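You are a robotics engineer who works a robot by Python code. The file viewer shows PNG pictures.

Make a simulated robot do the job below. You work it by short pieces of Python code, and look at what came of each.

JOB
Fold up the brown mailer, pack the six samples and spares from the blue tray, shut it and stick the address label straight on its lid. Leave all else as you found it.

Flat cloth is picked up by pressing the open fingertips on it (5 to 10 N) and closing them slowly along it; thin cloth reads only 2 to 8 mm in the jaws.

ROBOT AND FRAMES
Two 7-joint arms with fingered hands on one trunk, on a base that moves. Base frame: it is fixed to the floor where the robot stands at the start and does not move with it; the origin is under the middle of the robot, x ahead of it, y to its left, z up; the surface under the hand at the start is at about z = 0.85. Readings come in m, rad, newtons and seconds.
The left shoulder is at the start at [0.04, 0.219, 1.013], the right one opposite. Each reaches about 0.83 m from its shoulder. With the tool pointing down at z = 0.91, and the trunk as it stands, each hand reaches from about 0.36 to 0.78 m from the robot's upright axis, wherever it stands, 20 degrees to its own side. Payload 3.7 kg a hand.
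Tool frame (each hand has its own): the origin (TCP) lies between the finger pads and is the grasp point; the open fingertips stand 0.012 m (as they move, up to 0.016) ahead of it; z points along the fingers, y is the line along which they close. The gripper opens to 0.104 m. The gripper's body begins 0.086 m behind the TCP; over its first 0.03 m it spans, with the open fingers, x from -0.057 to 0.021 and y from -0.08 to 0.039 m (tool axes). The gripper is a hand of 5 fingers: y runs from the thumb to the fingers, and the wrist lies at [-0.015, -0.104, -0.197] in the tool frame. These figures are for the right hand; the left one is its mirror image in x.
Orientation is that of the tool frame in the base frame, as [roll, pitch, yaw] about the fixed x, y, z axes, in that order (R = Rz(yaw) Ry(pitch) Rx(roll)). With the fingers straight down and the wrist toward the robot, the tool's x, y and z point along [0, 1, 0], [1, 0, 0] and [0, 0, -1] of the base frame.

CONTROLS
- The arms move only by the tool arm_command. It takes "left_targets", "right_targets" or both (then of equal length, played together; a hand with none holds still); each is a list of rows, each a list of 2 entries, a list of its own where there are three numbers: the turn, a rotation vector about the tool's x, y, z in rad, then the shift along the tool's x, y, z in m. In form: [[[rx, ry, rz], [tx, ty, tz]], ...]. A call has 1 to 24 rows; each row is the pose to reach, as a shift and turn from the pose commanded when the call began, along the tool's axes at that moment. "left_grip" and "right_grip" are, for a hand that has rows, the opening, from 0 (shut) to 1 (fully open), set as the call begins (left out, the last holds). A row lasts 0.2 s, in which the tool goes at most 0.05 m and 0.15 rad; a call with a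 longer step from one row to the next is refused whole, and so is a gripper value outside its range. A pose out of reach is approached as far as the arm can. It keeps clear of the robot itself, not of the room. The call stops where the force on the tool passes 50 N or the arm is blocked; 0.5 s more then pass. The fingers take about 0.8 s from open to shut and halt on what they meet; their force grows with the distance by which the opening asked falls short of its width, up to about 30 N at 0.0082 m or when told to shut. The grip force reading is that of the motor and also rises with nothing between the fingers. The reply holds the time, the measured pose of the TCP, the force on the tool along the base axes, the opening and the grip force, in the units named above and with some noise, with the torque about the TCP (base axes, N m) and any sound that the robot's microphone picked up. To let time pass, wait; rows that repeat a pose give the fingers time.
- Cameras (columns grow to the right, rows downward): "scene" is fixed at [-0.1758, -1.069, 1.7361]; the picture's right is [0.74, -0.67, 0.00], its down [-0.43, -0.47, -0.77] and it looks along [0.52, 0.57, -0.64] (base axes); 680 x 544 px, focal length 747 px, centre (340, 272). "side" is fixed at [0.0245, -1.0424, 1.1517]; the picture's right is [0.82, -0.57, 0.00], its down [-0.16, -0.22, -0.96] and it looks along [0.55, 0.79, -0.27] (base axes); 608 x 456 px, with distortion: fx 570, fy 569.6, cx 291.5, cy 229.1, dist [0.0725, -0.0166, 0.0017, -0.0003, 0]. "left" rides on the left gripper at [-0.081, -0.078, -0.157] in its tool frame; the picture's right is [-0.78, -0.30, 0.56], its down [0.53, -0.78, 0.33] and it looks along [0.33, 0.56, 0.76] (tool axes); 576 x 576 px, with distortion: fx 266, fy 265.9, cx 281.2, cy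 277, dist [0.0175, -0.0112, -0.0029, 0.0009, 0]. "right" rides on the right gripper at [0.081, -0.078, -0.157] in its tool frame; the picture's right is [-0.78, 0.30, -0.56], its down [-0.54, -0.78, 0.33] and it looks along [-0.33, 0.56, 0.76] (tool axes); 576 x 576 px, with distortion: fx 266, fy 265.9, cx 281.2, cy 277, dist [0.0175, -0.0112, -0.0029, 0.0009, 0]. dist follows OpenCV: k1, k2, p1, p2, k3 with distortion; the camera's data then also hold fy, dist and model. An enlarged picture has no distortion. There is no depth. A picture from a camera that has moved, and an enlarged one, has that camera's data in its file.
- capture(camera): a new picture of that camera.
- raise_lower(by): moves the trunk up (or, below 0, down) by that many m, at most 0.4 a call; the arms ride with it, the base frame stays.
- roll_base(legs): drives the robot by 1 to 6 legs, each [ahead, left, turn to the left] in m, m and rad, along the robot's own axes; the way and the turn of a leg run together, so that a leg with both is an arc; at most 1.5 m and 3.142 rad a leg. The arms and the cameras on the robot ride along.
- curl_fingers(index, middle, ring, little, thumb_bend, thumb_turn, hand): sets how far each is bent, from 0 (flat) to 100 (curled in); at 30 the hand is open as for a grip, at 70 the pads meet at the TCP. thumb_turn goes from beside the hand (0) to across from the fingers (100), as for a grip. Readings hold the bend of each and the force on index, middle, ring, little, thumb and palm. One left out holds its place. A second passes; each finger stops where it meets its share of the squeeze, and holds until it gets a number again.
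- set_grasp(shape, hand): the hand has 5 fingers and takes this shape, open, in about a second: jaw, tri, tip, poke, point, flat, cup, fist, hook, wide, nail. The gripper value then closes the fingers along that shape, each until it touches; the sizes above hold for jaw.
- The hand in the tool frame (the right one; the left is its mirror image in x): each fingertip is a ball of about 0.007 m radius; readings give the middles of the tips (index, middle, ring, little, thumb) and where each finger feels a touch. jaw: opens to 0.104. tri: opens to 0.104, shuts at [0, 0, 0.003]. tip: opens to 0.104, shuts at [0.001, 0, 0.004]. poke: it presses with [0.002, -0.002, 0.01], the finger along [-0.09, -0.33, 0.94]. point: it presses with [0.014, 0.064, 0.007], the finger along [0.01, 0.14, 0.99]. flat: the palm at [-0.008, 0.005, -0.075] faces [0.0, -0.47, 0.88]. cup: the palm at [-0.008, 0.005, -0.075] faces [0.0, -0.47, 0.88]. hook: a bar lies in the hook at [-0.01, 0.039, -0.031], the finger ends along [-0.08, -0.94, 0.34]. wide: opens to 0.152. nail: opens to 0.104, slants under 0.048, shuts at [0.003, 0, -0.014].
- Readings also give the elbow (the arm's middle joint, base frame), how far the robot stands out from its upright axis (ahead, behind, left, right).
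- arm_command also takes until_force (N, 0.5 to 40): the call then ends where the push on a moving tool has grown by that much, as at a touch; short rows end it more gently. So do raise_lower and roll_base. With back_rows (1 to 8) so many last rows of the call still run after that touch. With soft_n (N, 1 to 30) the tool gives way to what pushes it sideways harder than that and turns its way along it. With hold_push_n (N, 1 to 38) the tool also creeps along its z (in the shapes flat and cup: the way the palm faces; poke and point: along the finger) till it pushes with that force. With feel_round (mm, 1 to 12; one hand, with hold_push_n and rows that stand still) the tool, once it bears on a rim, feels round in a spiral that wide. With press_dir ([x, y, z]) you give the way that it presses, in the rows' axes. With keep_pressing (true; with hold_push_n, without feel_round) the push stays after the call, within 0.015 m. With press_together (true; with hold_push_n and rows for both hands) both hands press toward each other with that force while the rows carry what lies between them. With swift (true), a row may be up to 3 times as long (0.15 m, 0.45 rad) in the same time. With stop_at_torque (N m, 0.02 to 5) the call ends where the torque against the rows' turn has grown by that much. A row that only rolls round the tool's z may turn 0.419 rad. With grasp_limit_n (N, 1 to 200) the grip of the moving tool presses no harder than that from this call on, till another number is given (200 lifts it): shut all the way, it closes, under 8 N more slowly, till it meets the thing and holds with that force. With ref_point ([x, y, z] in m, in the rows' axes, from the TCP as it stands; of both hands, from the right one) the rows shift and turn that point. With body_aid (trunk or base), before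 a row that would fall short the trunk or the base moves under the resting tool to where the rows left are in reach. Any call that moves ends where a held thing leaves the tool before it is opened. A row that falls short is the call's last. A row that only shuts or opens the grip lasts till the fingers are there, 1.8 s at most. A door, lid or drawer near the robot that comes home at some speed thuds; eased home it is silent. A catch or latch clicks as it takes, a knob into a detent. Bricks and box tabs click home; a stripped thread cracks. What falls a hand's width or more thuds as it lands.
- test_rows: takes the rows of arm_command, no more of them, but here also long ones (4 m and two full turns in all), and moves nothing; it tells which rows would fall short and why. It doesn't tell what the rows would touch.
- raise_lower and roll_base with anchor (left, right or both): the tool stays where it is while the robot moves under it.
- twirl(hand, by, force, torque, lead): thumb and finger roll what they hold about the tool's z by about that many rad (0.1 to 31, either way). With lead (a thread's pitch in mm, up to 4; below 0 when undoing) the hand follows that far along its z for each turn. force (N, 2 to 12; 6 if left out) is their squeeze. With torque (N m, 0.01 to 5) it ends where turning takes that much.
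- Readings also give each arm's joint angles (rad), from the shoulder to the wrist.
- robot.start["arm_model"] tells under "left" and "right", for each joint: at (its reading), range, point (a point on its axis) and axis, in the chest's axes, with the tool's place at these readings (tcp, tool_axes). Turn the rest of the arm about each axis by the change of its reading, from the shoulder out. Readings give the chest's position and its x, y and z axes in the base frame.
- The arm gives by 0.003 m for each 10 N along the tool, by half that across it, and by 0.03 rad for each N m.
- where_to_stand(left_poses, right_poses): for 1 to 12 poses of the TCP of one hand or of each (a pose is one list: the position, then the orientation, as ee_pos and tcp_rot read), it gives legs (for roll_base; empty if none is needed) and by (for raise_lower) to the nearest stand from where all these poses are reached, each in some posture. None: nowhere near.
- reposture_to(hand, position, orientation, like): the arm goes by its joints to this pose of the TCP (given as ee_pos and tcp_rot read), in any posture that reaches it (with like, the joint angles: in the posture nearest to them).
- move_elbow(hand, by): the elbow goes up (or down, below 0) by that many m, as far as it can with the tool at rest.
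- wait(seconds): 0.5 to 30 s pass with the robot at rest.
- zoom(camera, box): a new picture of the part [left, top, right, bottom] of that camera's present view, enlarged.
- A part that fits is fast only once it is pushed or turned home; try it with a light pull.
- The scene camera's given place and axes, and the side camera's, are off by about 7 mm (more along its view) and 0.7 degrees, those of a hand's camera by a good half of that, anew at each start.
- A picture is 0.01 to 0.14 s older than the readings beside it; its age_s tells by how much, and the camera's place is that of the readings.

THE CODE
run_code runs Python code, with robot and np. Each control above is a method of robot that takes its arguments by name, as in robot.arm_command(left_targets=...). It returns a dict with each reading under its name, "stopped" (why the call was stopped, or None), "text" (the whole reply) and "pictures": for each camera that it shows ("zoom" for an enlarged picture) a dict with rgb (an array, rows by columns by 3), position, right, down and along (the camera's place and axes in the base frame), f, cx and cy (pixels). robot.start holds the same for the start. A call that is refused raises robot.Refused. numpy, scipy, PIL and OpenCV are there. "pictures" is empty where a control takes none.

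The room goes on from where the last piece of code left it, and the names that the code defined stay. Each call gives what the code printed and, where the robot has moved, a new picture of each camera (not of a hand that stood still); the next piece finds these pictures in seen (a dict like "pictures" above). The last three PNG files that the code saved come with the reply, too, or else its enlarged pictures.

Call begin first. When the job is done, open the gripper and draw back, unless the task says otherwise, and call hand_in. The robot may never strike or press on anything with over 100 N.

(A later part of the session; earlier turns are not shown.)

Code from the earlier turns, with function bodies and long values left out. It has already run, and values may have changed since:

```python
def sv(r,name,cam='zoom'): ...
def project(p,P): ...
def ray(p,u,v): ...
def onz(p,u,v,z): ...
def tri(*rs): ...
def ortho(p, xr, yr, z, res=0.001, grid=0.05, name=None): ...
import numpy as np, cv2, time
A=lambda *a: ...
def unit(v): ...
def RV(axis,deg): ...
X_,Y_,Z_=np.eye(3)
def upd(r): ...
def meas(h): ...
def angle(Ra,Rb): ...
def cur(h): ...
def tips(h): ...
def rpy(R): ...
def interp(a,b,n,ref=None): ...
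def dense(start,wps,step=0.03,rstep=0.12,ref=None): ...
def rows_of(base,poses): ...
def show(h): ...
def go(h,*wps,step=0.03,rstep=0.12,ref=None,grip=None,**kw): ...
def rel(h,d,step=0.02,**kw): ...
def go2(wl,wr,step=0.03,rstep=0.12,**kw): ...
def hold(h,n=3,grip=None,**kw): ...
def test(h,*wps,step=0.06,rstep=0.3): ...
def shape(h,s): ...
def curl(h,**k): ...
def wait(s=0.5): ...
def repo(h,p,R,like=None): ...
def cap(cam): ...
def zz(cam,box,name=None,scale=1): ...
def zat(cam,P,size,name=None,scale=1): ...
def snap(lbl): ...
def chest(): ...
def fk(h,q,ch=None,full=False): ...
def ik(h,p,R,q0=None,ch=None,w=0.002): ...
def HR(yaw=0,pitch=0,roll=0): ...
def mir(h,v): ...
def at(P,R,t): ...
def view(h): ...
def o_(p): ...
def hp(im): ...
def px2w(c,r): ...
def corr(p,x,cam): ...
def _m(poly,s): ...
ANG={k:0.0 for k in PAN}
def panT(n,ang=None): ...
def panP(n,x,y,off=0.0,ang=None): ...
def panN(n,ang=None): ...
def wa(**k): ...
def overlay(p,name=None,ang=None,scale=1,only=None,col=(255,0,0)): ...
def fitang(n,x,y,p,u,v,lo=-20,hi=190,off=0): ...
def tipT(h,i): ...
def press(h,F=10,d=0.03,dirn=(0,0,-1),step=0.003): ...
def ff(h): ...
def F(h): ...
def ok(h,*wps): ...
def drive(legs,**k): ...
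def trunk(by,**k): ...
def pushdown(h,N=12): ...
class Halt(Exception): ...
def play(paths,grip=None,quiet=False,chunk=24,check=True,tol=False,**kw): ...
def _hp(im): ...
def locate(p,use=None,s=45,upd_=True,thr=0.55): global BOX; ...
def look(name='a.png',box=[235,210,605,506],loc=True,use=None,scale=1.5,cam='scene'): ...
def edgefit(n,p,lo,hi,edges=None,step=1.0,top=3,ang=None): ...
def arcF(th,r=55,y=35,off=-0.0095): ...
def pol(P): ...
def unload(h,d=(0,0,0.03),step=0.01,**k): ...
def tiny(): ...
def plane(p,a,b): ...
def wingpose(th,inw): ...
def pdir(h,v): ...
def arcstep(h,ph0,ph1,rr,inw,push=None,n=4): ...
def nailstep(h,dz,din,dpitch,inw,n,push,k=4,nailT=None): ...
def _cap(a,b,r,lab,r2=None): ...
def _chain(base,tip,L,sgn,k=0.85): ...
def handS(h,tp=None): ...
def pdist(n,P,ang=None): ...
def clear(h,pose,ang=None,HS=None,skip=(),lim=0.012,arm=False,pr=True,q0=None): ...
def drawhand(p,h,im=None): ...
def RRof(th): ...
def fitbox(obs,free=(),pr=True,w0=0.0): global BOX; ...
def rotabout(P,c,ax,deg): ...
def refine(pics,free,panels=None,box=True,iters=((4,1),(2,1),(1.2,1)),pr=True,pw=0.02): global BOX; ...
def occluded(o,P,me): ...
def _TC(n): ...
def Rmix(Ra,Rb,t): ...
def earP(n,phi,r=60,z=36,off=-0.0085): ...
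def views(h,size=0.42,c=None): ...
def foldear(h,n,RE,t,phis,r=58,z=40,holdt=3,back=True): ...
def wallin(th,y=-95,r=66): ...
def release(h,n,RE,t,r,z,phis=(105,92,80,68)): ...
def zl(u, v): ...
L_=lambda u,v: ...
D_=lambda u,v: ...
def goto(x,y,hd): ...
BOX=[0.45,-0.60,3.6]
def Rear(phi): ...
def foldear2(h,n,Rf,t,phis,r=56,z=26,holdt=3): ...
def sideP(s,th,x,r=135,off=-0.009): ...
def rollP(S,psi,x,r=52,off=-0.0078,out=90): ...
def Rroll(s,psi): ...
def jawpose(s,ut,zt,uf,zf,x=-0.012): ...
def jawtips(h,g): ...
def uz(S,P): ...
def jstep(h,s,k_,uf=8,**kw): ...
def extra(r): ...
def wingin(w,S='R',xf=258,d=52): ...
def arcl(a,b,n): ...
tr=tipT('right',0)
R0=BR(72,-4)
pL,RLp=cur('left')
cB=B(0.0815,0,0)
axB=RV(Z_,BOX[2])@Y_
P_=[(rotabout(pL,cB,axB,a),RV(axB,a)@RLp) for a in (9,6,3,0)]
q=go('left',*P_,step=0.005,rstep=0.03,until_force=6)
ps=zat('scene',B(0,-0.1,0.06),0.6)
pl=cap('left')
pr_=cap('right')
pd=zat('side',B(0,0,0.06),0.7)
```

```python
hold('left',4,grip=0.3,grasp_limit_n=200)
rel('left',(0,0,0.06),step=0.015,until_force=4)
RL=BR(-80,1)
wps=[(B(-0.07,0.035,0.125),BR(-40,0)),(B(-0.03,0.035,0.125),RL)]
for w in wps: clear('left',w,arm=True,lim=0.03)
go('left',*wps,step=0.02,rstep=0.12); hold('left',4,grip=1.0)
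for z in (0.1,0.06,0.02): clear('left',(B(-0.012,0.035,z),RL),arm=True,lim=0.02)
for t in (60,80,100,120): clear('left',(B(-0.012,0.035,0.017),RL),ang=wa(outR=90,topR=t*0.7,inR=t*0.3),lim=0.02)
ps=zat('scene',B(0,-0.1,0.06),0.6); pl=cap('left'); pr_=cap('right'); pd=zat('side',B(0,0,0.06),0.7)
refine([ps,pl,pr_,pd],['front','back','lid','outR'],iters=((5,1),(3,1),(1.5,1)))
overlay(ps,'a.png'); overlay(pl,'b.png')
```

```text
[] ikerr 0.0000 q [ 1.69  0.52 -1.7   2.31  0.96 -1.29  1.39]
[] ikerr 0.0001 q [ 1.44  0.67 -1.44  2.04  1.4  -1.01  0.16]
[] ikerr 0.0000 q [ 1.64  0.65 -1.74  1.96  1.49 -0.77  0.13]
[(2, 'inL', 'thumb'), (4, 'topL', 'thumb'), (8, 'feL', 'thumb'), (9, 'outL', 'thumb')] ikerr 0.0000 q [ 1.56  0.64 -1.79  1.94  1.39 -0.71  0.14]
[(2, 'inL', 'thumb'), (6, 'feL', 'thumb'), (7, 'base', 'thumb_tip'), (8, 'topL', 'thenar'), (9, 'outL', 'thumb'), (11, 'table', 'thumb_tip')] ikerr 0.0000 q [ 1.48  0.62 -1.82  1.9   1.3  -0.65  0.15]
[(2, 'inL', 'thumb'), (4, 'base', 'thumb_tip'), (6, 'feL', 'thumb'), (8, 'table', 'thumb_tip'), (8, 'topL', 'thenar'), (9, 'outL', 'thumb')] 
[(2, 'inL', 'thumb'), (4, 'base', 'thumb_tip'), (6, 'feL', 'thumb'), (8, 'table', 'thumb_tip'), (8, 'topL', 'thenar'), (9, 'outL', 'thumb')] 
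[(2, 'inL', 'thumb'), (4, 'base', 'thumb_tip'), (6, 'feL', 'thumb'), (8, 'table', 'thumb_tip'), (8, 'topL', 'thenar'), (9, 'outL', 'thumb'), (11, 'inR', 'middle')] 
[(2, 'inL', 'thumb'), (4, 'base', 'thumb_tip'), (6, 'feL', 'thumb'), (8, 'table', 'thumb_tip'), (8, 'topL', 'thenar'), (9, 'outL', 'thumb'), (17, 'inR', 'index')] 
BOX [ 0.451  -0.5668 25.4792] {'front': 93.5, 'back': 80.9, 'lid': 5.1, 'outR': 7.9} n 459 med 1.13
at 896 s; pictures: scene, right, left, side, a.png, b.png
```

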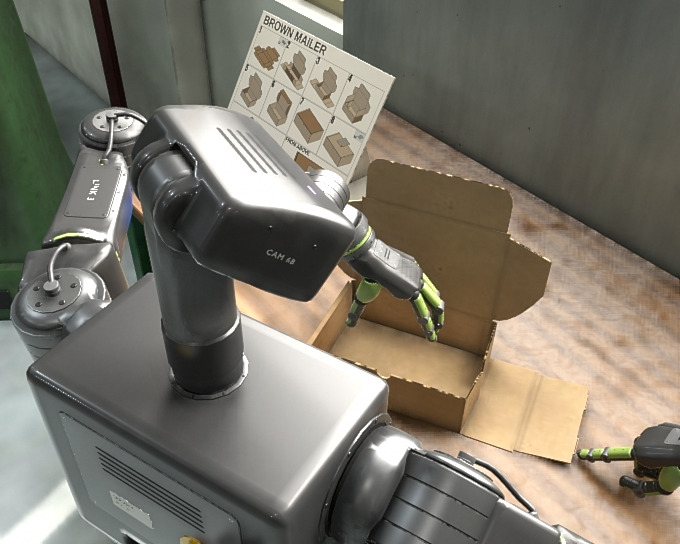

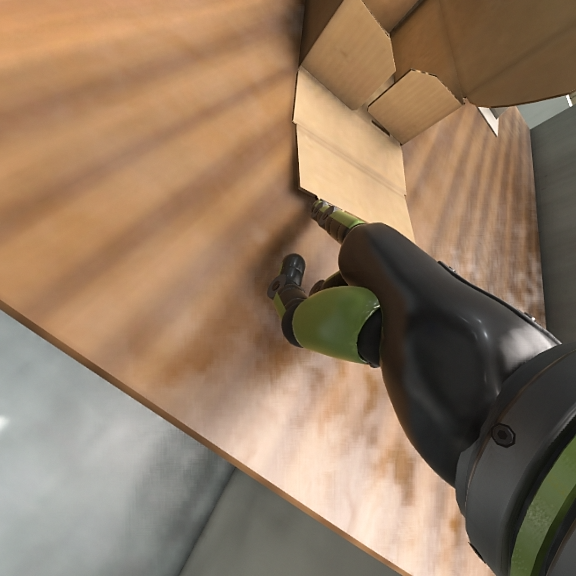

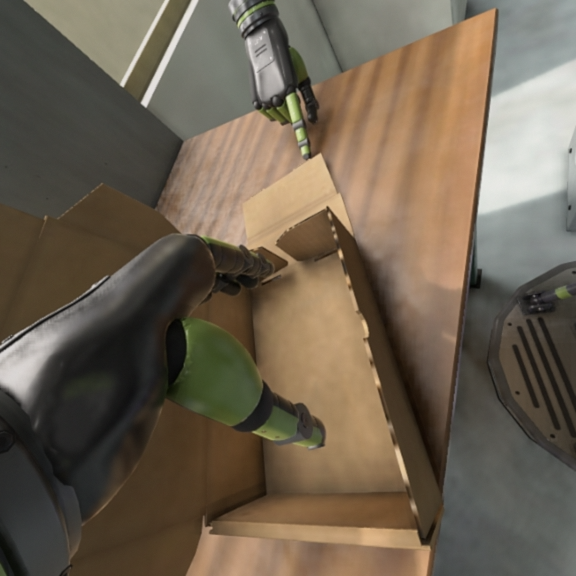

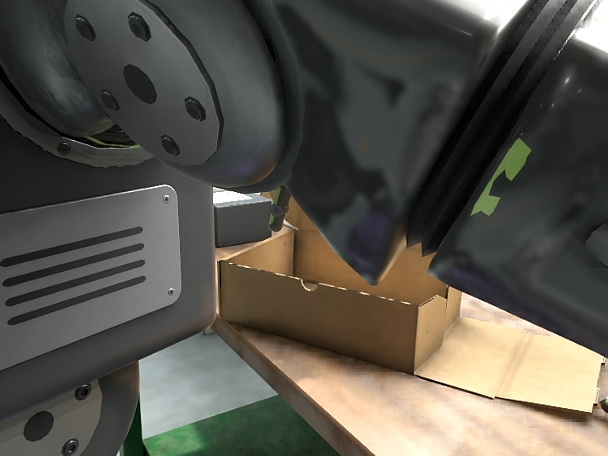

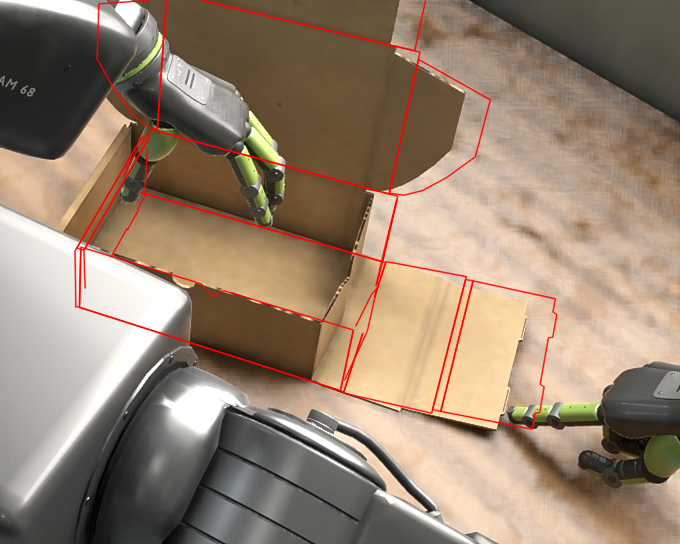

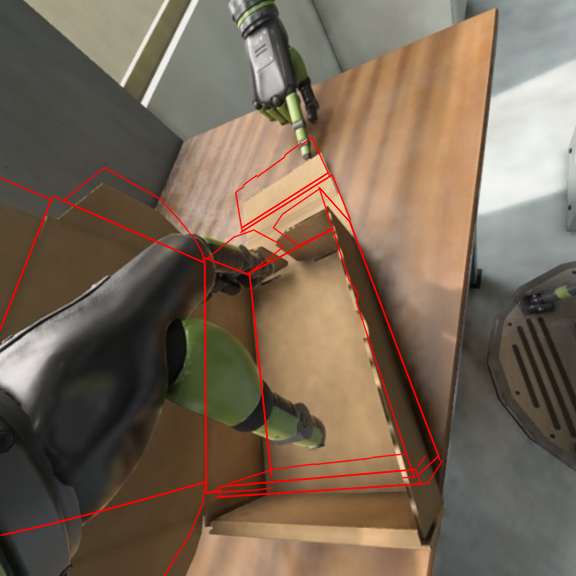

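```python
c=B(0,0.025,0); BOX=[c[0],c[1],BOX[2]]; ANG.update(front=90,back=86,lid=-3,outR=3)
refine([ps,pl,pr_,pd],['front','back','lid','outR'],iters=((10,1),(7,1),(5,1),(3,1),(1.5,1)))
z1=zat('scene',B(0,-0.22,0.02),0.3); z2=zat('right',B(-0.02,-0.26,0.01),0.2); z3=zat('side',B(-0.03,-0.22,0.01),0.3)
refine([ps,pl,pr_,pd,z1,z2,z3],['front','back','lid','outR','topR','inR','feR','beR'],iters=((3,1),(1.5,1)))
overlay(z1,'a.png'); overlay(z2,'b.png'); save(z3['rgb'],'c.png')
print(toB(tips('right'))[0], toB(panP('inR',-43,-284)), toB(panP('inR',-76,-280)), B(-0.083,0.127,0))
```

```text
BOX [ 0.445  -0.543  23.8176] {'front': 90.7, 'back': 86.1, 'lid': -3.9, 'outR': 2.9} n 957 med 1.0
BOX [ 0.4451 -0.543  23.9801] {'front': 90.7, 'back': 86.4, 'lid': -4.3, 'outR': 0.4, 'topR': 1.4, 'inR': 5.1, 'feR': 84.3, 'beR': 86.8} n 1244 med 0.72
[-0.0558 -0.2923  0.0131] [-0.043  -0.2834  0.0115] [-0.076  -0.2795  0.011 ] [ 0.3176 -0.4607  0.85  ]
at 899 s; pictures: a.png, b.png, c.png
```

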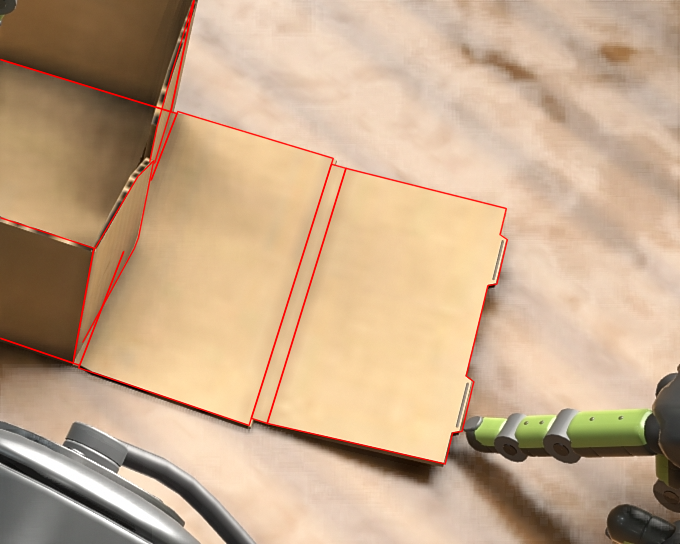

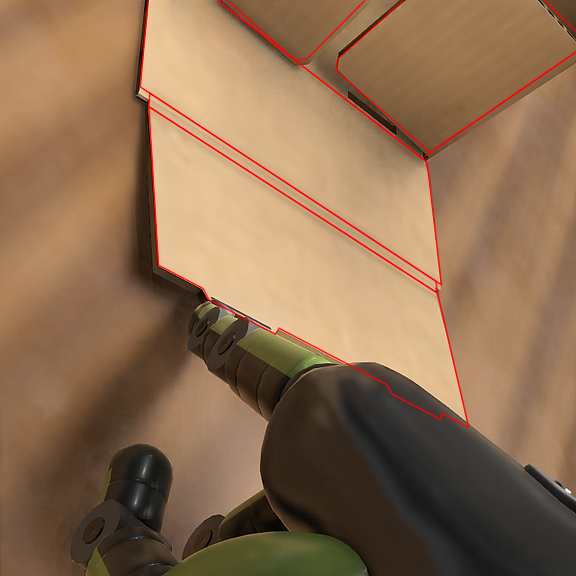

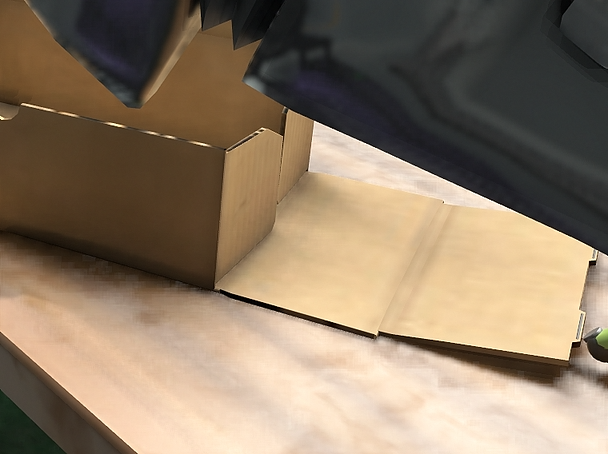

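```python
RL=BR(-80,1)
go('left',(B(-0.012,0.028,0.125),RL),step=0.02)
q=go('left',(B(-0.012,0.028,0.03),RL),step=0.008,until_force=4); print(q['stopped'])
q=press('left',3); print(q['stopped'],toB(tips('left'))*1000)
pushdown('left',20)
tr=tipT('right',0); R0=BR(72,-8)
go('right',at(B(-0.066,-0.302,0.014),R0,tr),step=0.005)
q=press('right',1.0,d=0.0085,step=0.001); print(q['stopped'],toB(tips('right'))*1000); show('right')
z1=zat('scene',B(0,-0.22,0.02),0.3); z2=zat('right',B(-0.02,-0.26,0.01),0.2); z3=zat('side',B(-0.03,-0.26,0.01),0.3); pl=cap('left'); ps=zat('scene',B(0,-0.1,0.06),0.6)
refine([ps,pl,z1,z2,z3],['outR','topR','inR'],iters=((3,1),(1.5,1)))
overlay(z1,'a.png'); overlay(z2,'b.png'); save(z3['rgb'],'c.png')
print(toB(tips('right'))[0], toB(panP('inR',-43,-284)))
```

```text
None
stopped in row 8 (left hand): the force on the tool changed by as much as was asked; the commanded pose now lies on the row's line, as far along as the tool got [[ -6.6877 -29.9185  11.9182]
 [ 10.2796 -27.0907  11.4544]
 [ 25.6617 -26.887   15.8281]
 [ 40.5345 -18.621   33.2644]
 [-21.4474  86.3803  11.5685]]
left p [ 0.4254 -0.5241  0.8627] rpy [177.9  -0.5  34. ] F [-2.9, 4.6, 21.4] gap 0.0951 ff [0.0, 14.0, 0.0, 0.1, 6.9, 0.0] q [ 1.44  0.69 -1.81  1.88  1.37 -0.62 -0.02]
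None [[ -67.5919 -303.4177    6.6471]
 [ -76.2341 -402.5184   54.2574]
 [ -62.8364 -409.2475   60.0987]
 [ -51.6093 -413.8927   64.5523]
 [ -93.0984 -361.8305   19.0094]]
right p [ 0.529  -0.944   0.8465] rpy [-172.2   -0.1 -173.8] F [0.6, -0.2, -0.4] gap 0.051 ff [0.0, 0.0, 0.0, 0.0, 0.0, 0.0] q [ 0.48  1.11 -0.46  1.51  1.65 -1.46 -1.28]
BOX [ 0.4451 -0.5433 23.9553] {'outR': 1.2, 'topR': -7.8, 'inR': 14.1} n 650 med 0.51
[-0.0674 -0.3032  0.0066] [-0.043  -0.2833  0.0125]
at 915 s; pictures: scene, right, left, side, a.png, b.png, c.png
```

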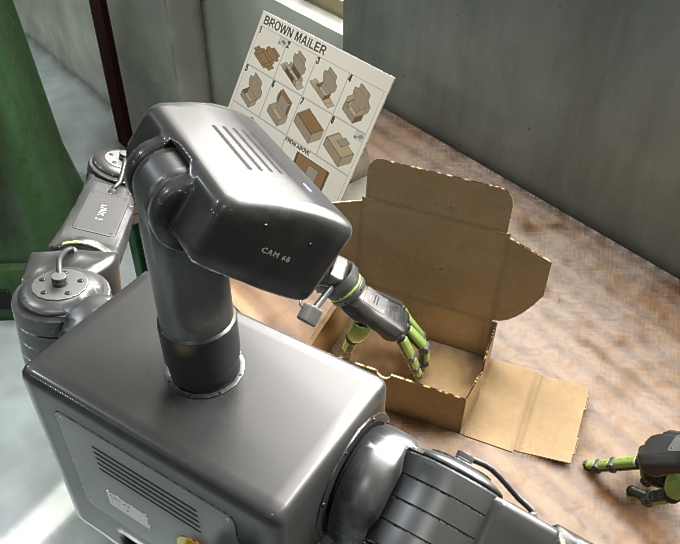

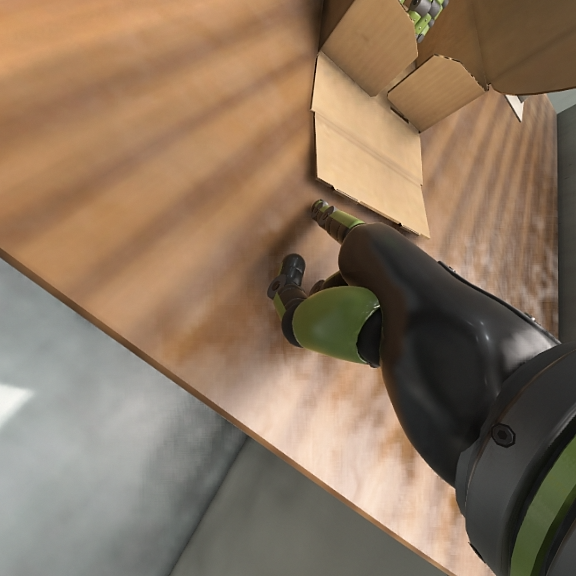

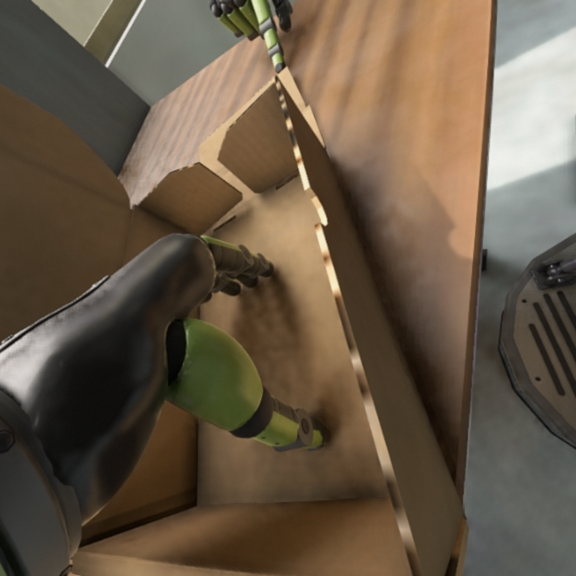

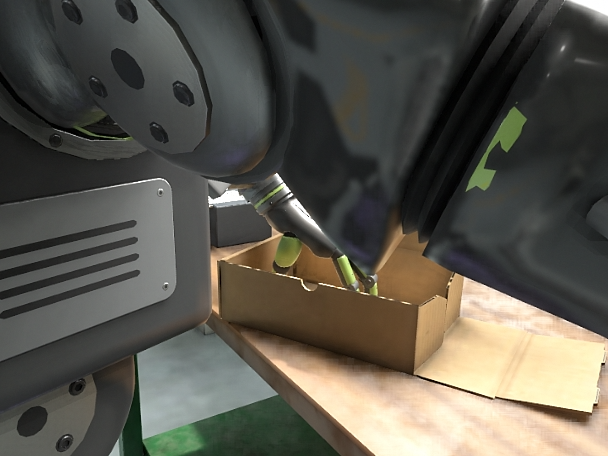

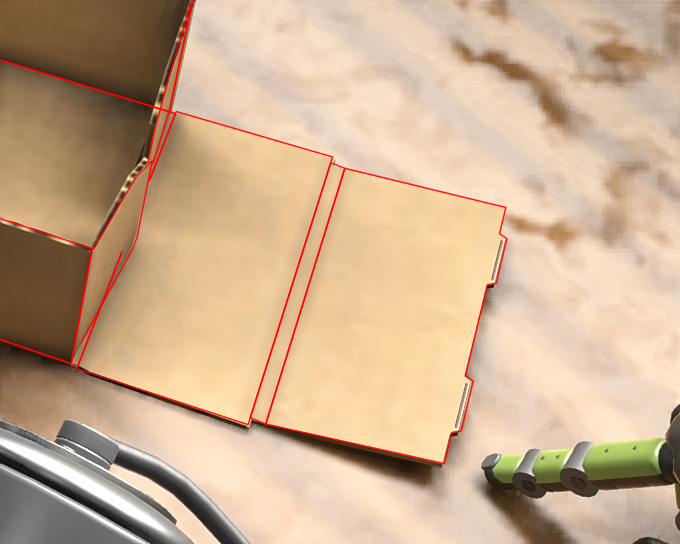

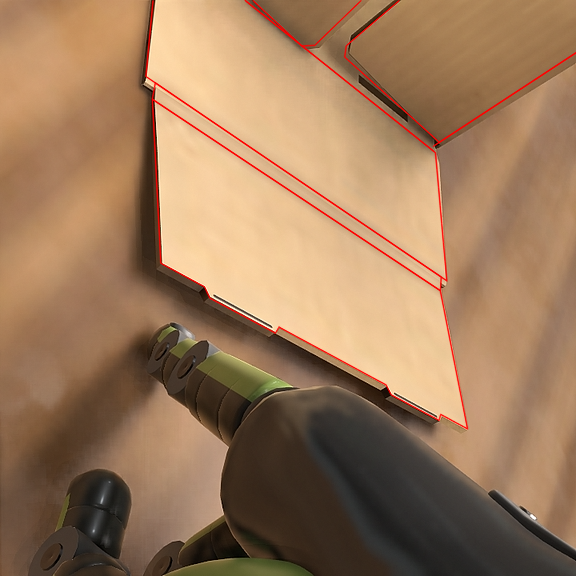

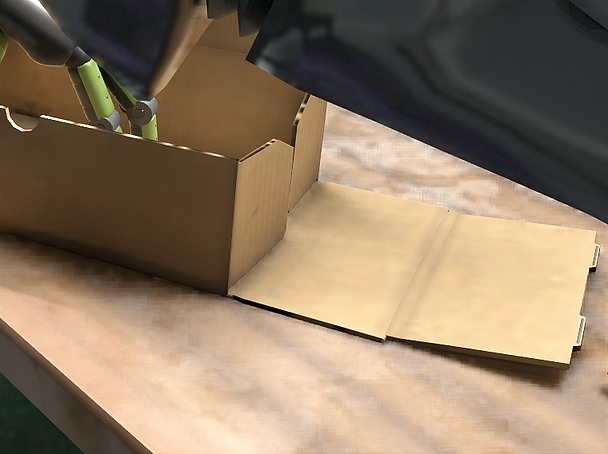

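```python
ANG.update(outR=0.5,topR=2,inR=5)
go('right',at(B(-0.05,-0.300,0.0065),R0,tr),step=0.004,until_force=2)
q=press('right',0.8,d=0.002,step=0.0005); print(q['stopped'],toB(tips('right'))[0]*1000); show('right')
zc=toB(cur('right')[0]+cur('right')[1]@tr)[2]; print(zc)
q=go('right',at(B(-0.046,-0.275,zc+0.0005),R0,tr),step=0.002,until_force=3); print(q['stopped'],toB(tips('right'))[0]*1000); show('right')
z1=zat('scene',B(-0.04,-0.27,0.02),0.15,'a.png'); z2=zat('right',B(-0.04,-0.27,0.01),0.12,'b.png')
```

```text
None [ -50.9987 -300.7819    5.2353]
right p [ 0.5433 -0.9351  0.8451] rpy [-172.2   -0.1 -173.6] F [-1.1, 0.1, -0.4] gap 0.051 ff [0.3, 0.0, 0.0, 0.0, 0.0, 0.0] q [ 0.55  1.06 -0.48  1.45  1.61 -1.49 -1.29]
0.004499999999999948
None [ -45.6323 -273.2142    9.0815]
right p [ 0.5372 -0.9114  0.8453] rpy [-172.3   -0.1 -173.7] F [0.6, -0.9, -0.4] gap 0.0534 ff [0.7, 0.0, 0.0, 0.1, 0.0, 0.0] q [ 0.54  1.04 -0.49  1.52  1.59 -1.47 -1.22]
at 923 s; pictures: scene, right, side, a.png, b.png
```

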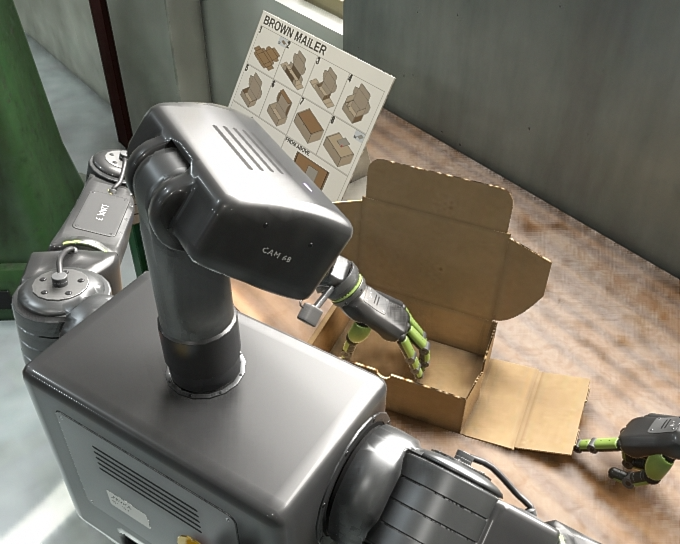

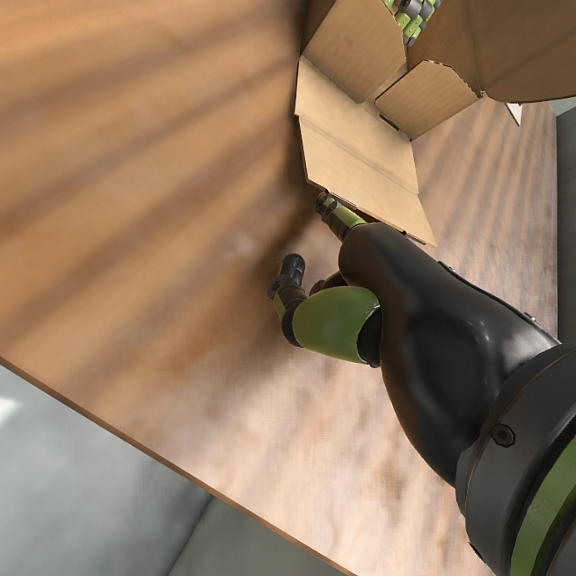

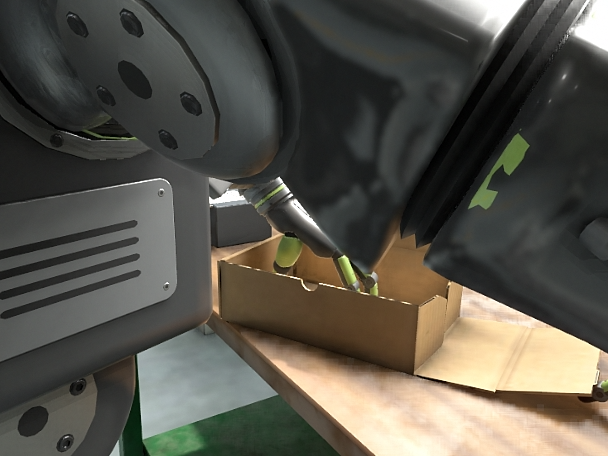

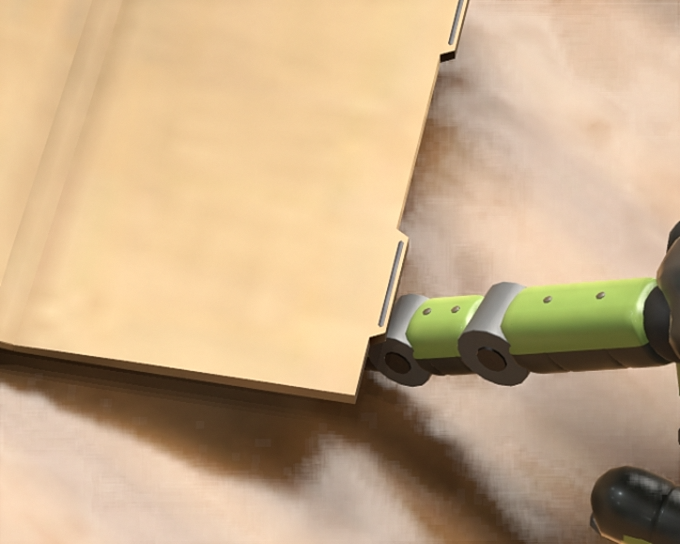

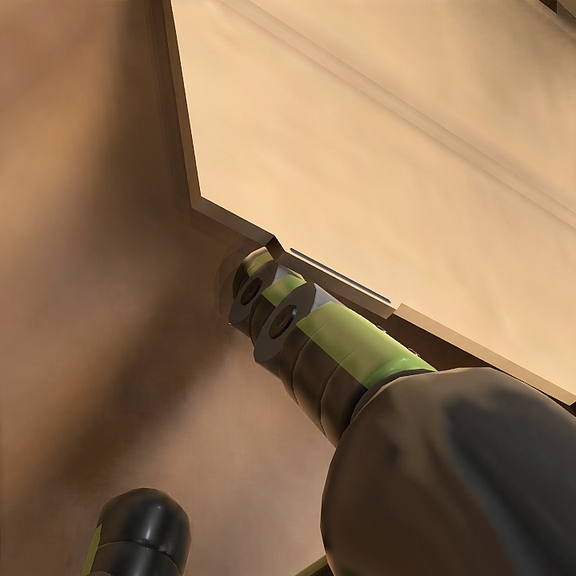

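```python
s=-1;S='R';h='right'
wp=[at(B(-0.046,-0.266,0.011),BR(72,-6),tr)]+[at(sideP(s,t,np.interp(t,[14,90],[-0.046,-0.035])),BR(np.interp(t,[14,90],[72,82]),np.interp(t,[14,30],[-3,0])),tr) for t in (14,22,30,40,50)]
for w,t in zip(wp[1:],(14,22,30,40,50)): clear(h,w,ang=wa(outR=t,topR=0,inR=0),skip=('index',),arm=True,lim=0.02)
q=go(h,*wp,step=0.006,rstep=0.03,until_force=5); print(q['stopped']); show(h)
ANG.update(outR=45,topR=3,inR=8)
ps=zat('scene',B(0,-0.1,0.08),0.5); z2=cap('right'); pl=cap('left')
refine([ps,z2,pl],['outR','topR','inR'],iters=((10,1),(6,1),(3,1),(1.5,1)),box=False)
overlay(ps,'a.png')
```

```text
[] ikerr 0.0000 q [ 0.51  1.04 -0.45  1.54  1.66 -1.45 -1.21]
[] ikerr 0.0000 q [ 0.54  1.04 -0.44  1.55  1.69 -1.48 -1.2 ]
[] ikerr 0.0000 q [ 0.57  1.03 -0.44  1.55  1.72 -1.51 -1.2 ]
[] ikerr 0.0000 q [ 0.62  1.02 -0.45  1.58  1.72 -1.55 -1.15]
[] ikerr 0.0000 q [ 0.67  1.   -0.46  1.61  1.72 -1.58 -1.1 ]
None
right p [ 0.5253 -0.854   0.9252] rpy [-179.7   -0.2 -169.3] F [-0.1, -0.3, -0.9] gap 0.0546 ff [1.1, 0.0, 0.0, 0.0, 0.0, 0.1] q [ 0.68  1.   -0.46  1.62  1.71 -1.6  -1.09]
BOX [ 0.4451 -0.5433 23.9553] {'outR': 40.0, 'topR': 65.2, 'inR': -43.0} n 598 med 0.89
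at 930 s; pictures: scene, right, side, a.png
```

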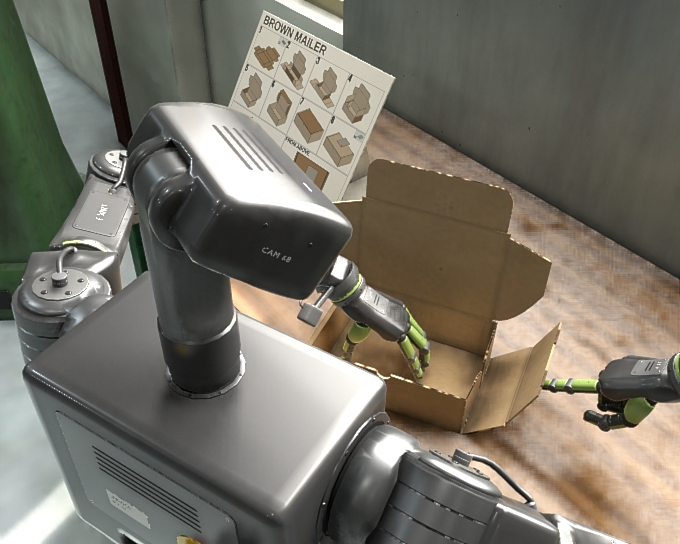

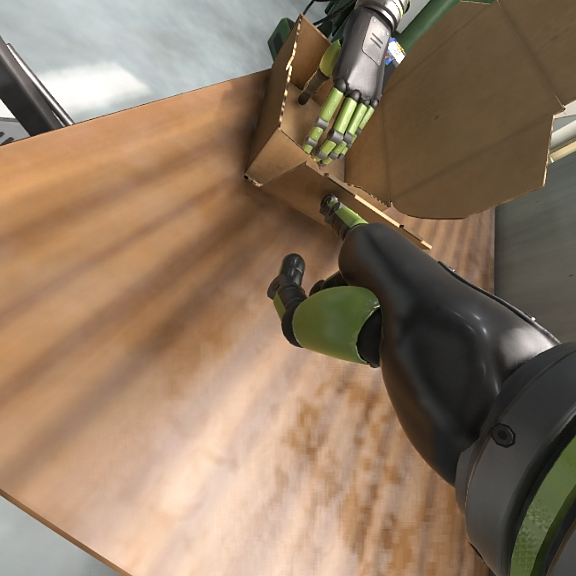

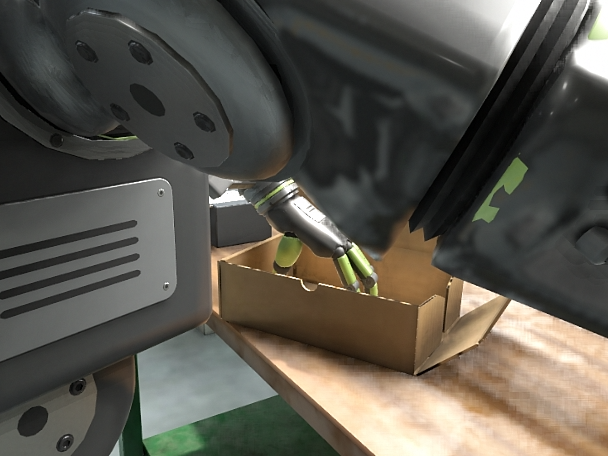

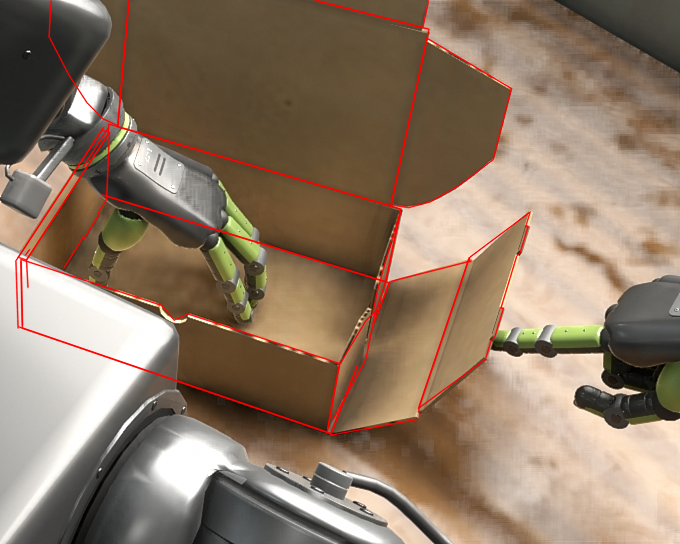

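```python
ANG.update(outR=40,topR=15,inR=8)
wp=[at(sideP(s,t,np.interp(t,[14,90],[-0.046,-0.035])),BR(np.interp(t,[14,90],[72,82]),0),tr) for t in (60,70,80,90)]
wr=[at(rollP(S,psi,-32),Rroll(s,psi),tr) for psi in (8,20,35,50,65,80,95,105,115,126)]
for w,psi in zip(wr,(8,20,35,50,65,80,95,105,115,126)): 
    t=min(90,psi*0.7); print(psi,toB(w[0]+w[1]@tr)*1000,end=' '); clear(h,w,ang=wa(outR=90,topR=t,inR=psi-t),skip=('index_tip',),arm=True,lim=0.012)
q=go(h,*wp,step=0.006,rstep=0.03,until_force=5); print(q['stopped']); show(h)
ANG.update(outR=80,topR=15,inR=8)
ps=zat('scene',B(0,-0.1,0.08),0.5,'a.png'); tiny()
```

```text
8 [ -32.     -125.3235  135.997 ] [(3, 'inR', 'index')] ikerr 0.0000 q [ 0.85  0.8  -0.56  1.69  1.66 -1.67 -0.92]
20 [ -32.     -113.3995  134.7798] [(9, 'inR', 'index')] ikerr 0.0000 q [ 0.85  0.78 -0.57  1.71  1.65 -1.65 -0.9 ]
35 [-32.     -99.2435 129.9075] [] ikerr 0.0000 q [ 0.85  0.76 -0.59  1.73  1.63 -1.64 -0.87]
50 [-32.     -86.7791 121.6203] [] ikerr 0.0000 q [ 0.9   0.72 -0.64  1.76  1.55 -1.68 -0.79]
65 [-32.     -76.8183 110.4615] [] ikerr 0.0000 q [ 0.94  0.67 -0.69  1.78  1.47 -1.73 -0.72]
80 [-32.     -70.007   97.1637] [] ikerr 0.0000 q [ 0.97  0.63 -0.75  1.79  1.4  -1.78 -0.67]
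95 [-32.     -66.7821  82.5997] [] ikerr 0.0000 q [ 1.    0.58 -0.8   1.79  1.33 -1.83 -0.63]
105 [-32.     -66.7331  72.6569] [] ikerr 0.0000 q [ 1.01  0.56 -0.83  1.79  1.28 -1.87 -0.61]
115 [-32.     -68.3688  62.8654] [] ikerr 0.0000 q [ 1.05  0.51 -0.89  1.77  1.22 -1.94 -0.58]
126 [-32.     -72.0497  52.6091] [(9, 'topR', 'thumb_tip'), (10, 'inR', 'thumb_tip')] ikerr 0.0000 q [ 1.12  0.49 -1.01  1.75  1.21 -1.96 -0.53]
None
right p [ 0.5062 -0.7698  0.964 ] rpy [ 179.9   -0.5 -163.9] F [0.8, -0.7, 0.0] gap 0.0591 ff [0.6, 0.0, 0.0, 0.0, 0.1, 0.0] q [ 0.83  0.83 -0.54  1.71  1.67 -1.66 -0.9 ]
at 936 s; pictures: scene, right, side, a.png, z.png
```

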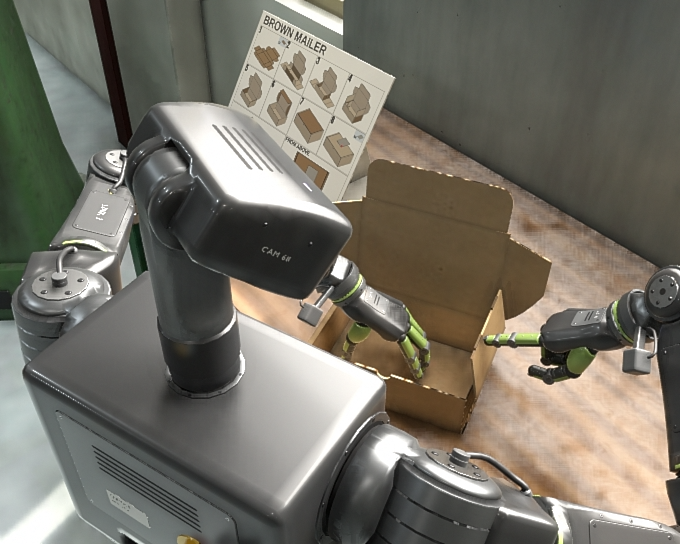

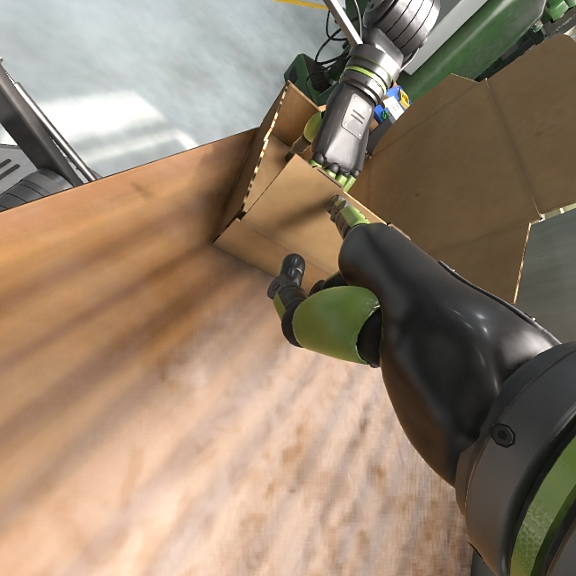

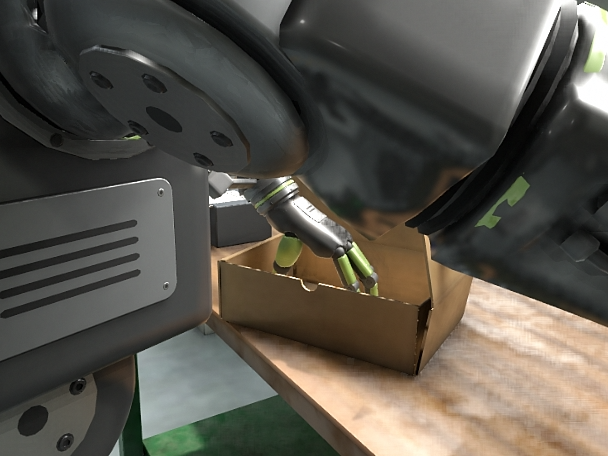

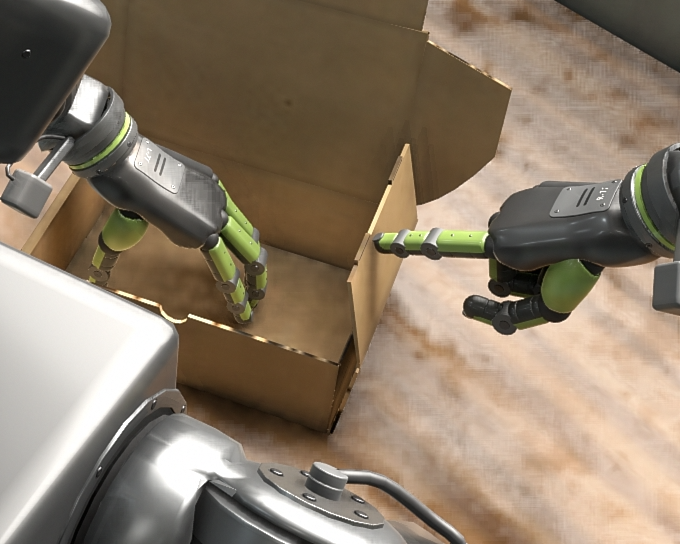

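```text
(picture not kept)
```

```python
q=go(h,*wr[:6],step=0.005,rstep=0.03,until_force=6); print(q['stopped']); show(h); show('left')
ANG.update(outR=85,topR=60,inR=28)
ps=zat('scene',B(0,-0.08,0.08),0.35,'a.png'); z2=zat('right',B(0,-0.08,0.08),0.3,'b.png'); z3=zat('left',B(0,-0.08,0.07),0.3,'c.png')
```

```text
None
right p [ 0.4857 -0.7113  0.9526] rpy [-164.    -0.3 -162.1] F [-1.2, -0.8, 2.5] gap 0.0579 ff [1.9, 0.0, 0.0, 0.0, 0.0, 0.1] q [ 0.99  0.64 -0.78  1.79  1.42 -1.77 -0.66]
left p [ 0.4247 -0.5218  0.8622] rpy [178.1  -0.3  33.6] F [-2.2, 2.3, 19.4] gap 0.0947 ff [0.0, 11.4, 0.0, 0.0, 8.4, 0.0] q [ 1.44  0.68 -1.81  1.88  1.38 -0.62 -0.02]
at 944 s; pictures: scene, right, side, a.png, b.png, c.png
```

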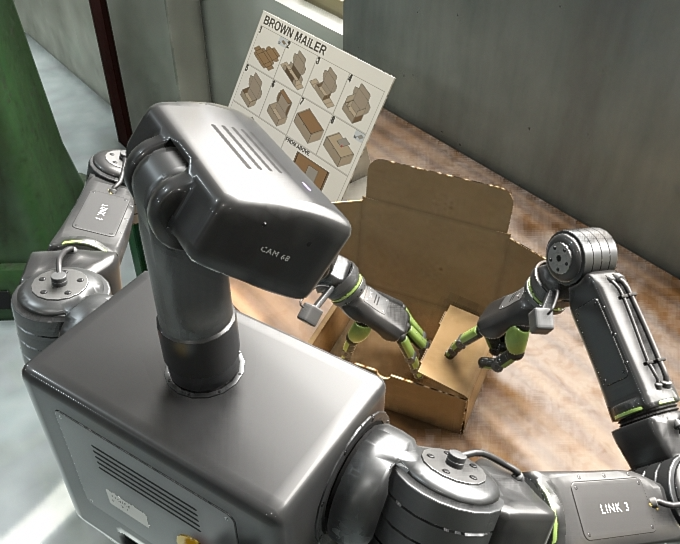

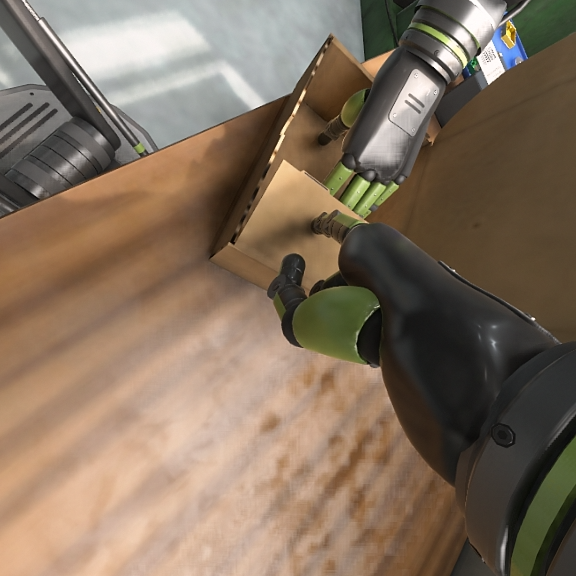

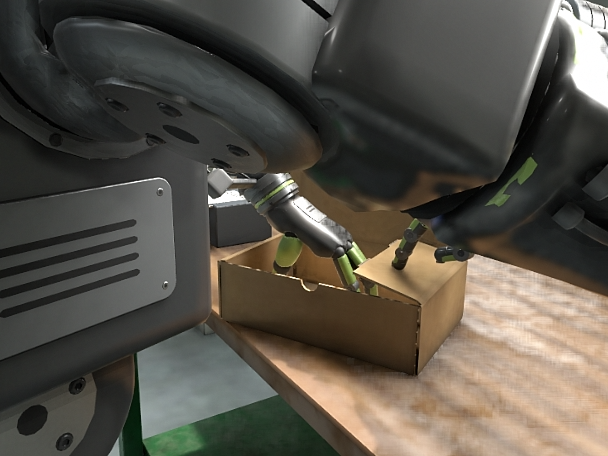

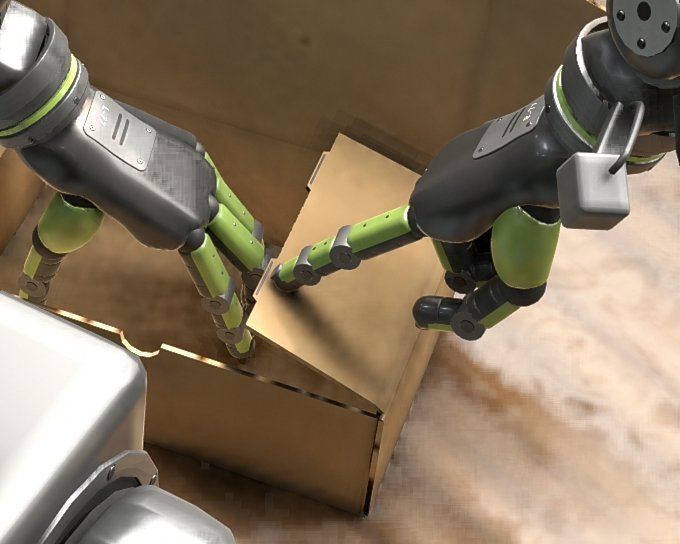

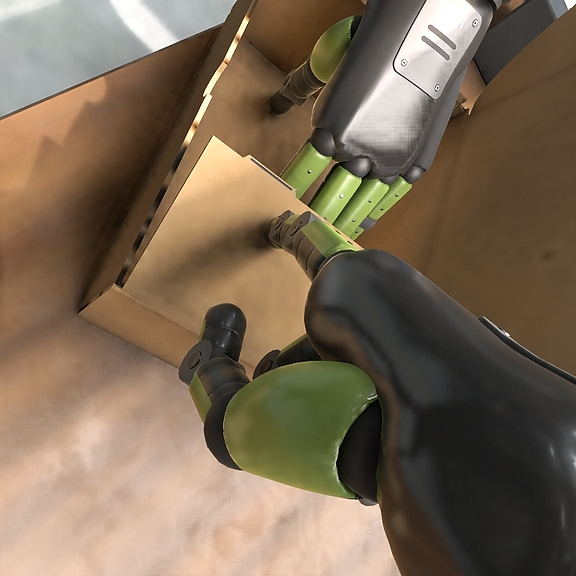

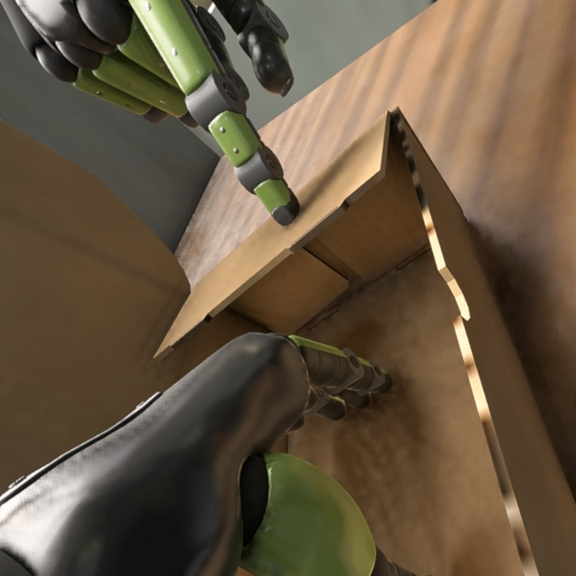

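```python
q=go(h,*wr[6:],step=0.004,rstep=0.03,until_force=7); print(q['stopped']); show(h); show('left')
ps=zat('scene',B(0,-0.08,0.08),0.35,'a.png'); z3=zat('left',B(0,-0.08,0.06),0.3,'c.png')
if not q['stopped']:
    wait(3)
    wb=[at(rollP(S,psi,-32),Rroll(s,psi),tr) for psi in (115,100,85,70,55,40,25)]+[at(sideP(s,85,-.032,r=150),Rroll(s,25),tr),at(sideP(s,68,-.032,r=170),Rroll(s,25),tr)]
    q=go(h,*wb,step=0.008,rstep=0.05,until_force=7); print(q['stopped']); show(h)
    ANG.update(outR=72,topR=60,inR=26)
    ps=zat('scene',B(0,-0.1,0.08),0.5); z2=cap('right'); pl=cap('left')
    refine([ps,z2,pl],['outR','topR','inR','front'],iters=((10,1),(6,1),(3,1),(1.5,1)),box=True)
    overlay(ps,'b.png')
```

```text
None
right p [ 0.4855 -0.7056  0.9421] rpy [-142.9   -0.2 -162.1] F [0.3, 1.0, 1.4] gap 0.0535 ff [2.0, 0.0, 0.0, 0.0, 0.1, 0.1] q [ 1.3   0.56 -1.25  1.75  1.37 -1.78 -0.48]
left p [ 0.4249 -0.5217  0.8623] rpy [178.2  -0.3  33.6] F [-2.7, 2.3, 21.5] gap 0.0937 ff [0.0, 11.7, 0.0, 0.0, 9.0, 0.0] q [ 1.44  0.68 -1.81  1.89  1.38 -0.63 -0.02]
None
right p [ 0.5359 -0.826   0.9836] rpy [-179.9    0.  -162.1] F [0.2, 0.4, -0.1] gap 0.0511 ff [0.0, 0.0, 0.0, 0.0, 0.0, 0.0] q [ 1.07  1.01 -0.83  1.55  1.89 -1.6  -1.12]
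BOX [ 0.4449 -0.5433 23.7192] {'outR': 71.5, 'topR': 68.3, 'inR': 20.5, 'front': 89.9} n 464 med 0.91
at 962 s; pictures: scene, right, side, a.png, c.png, b.png
```

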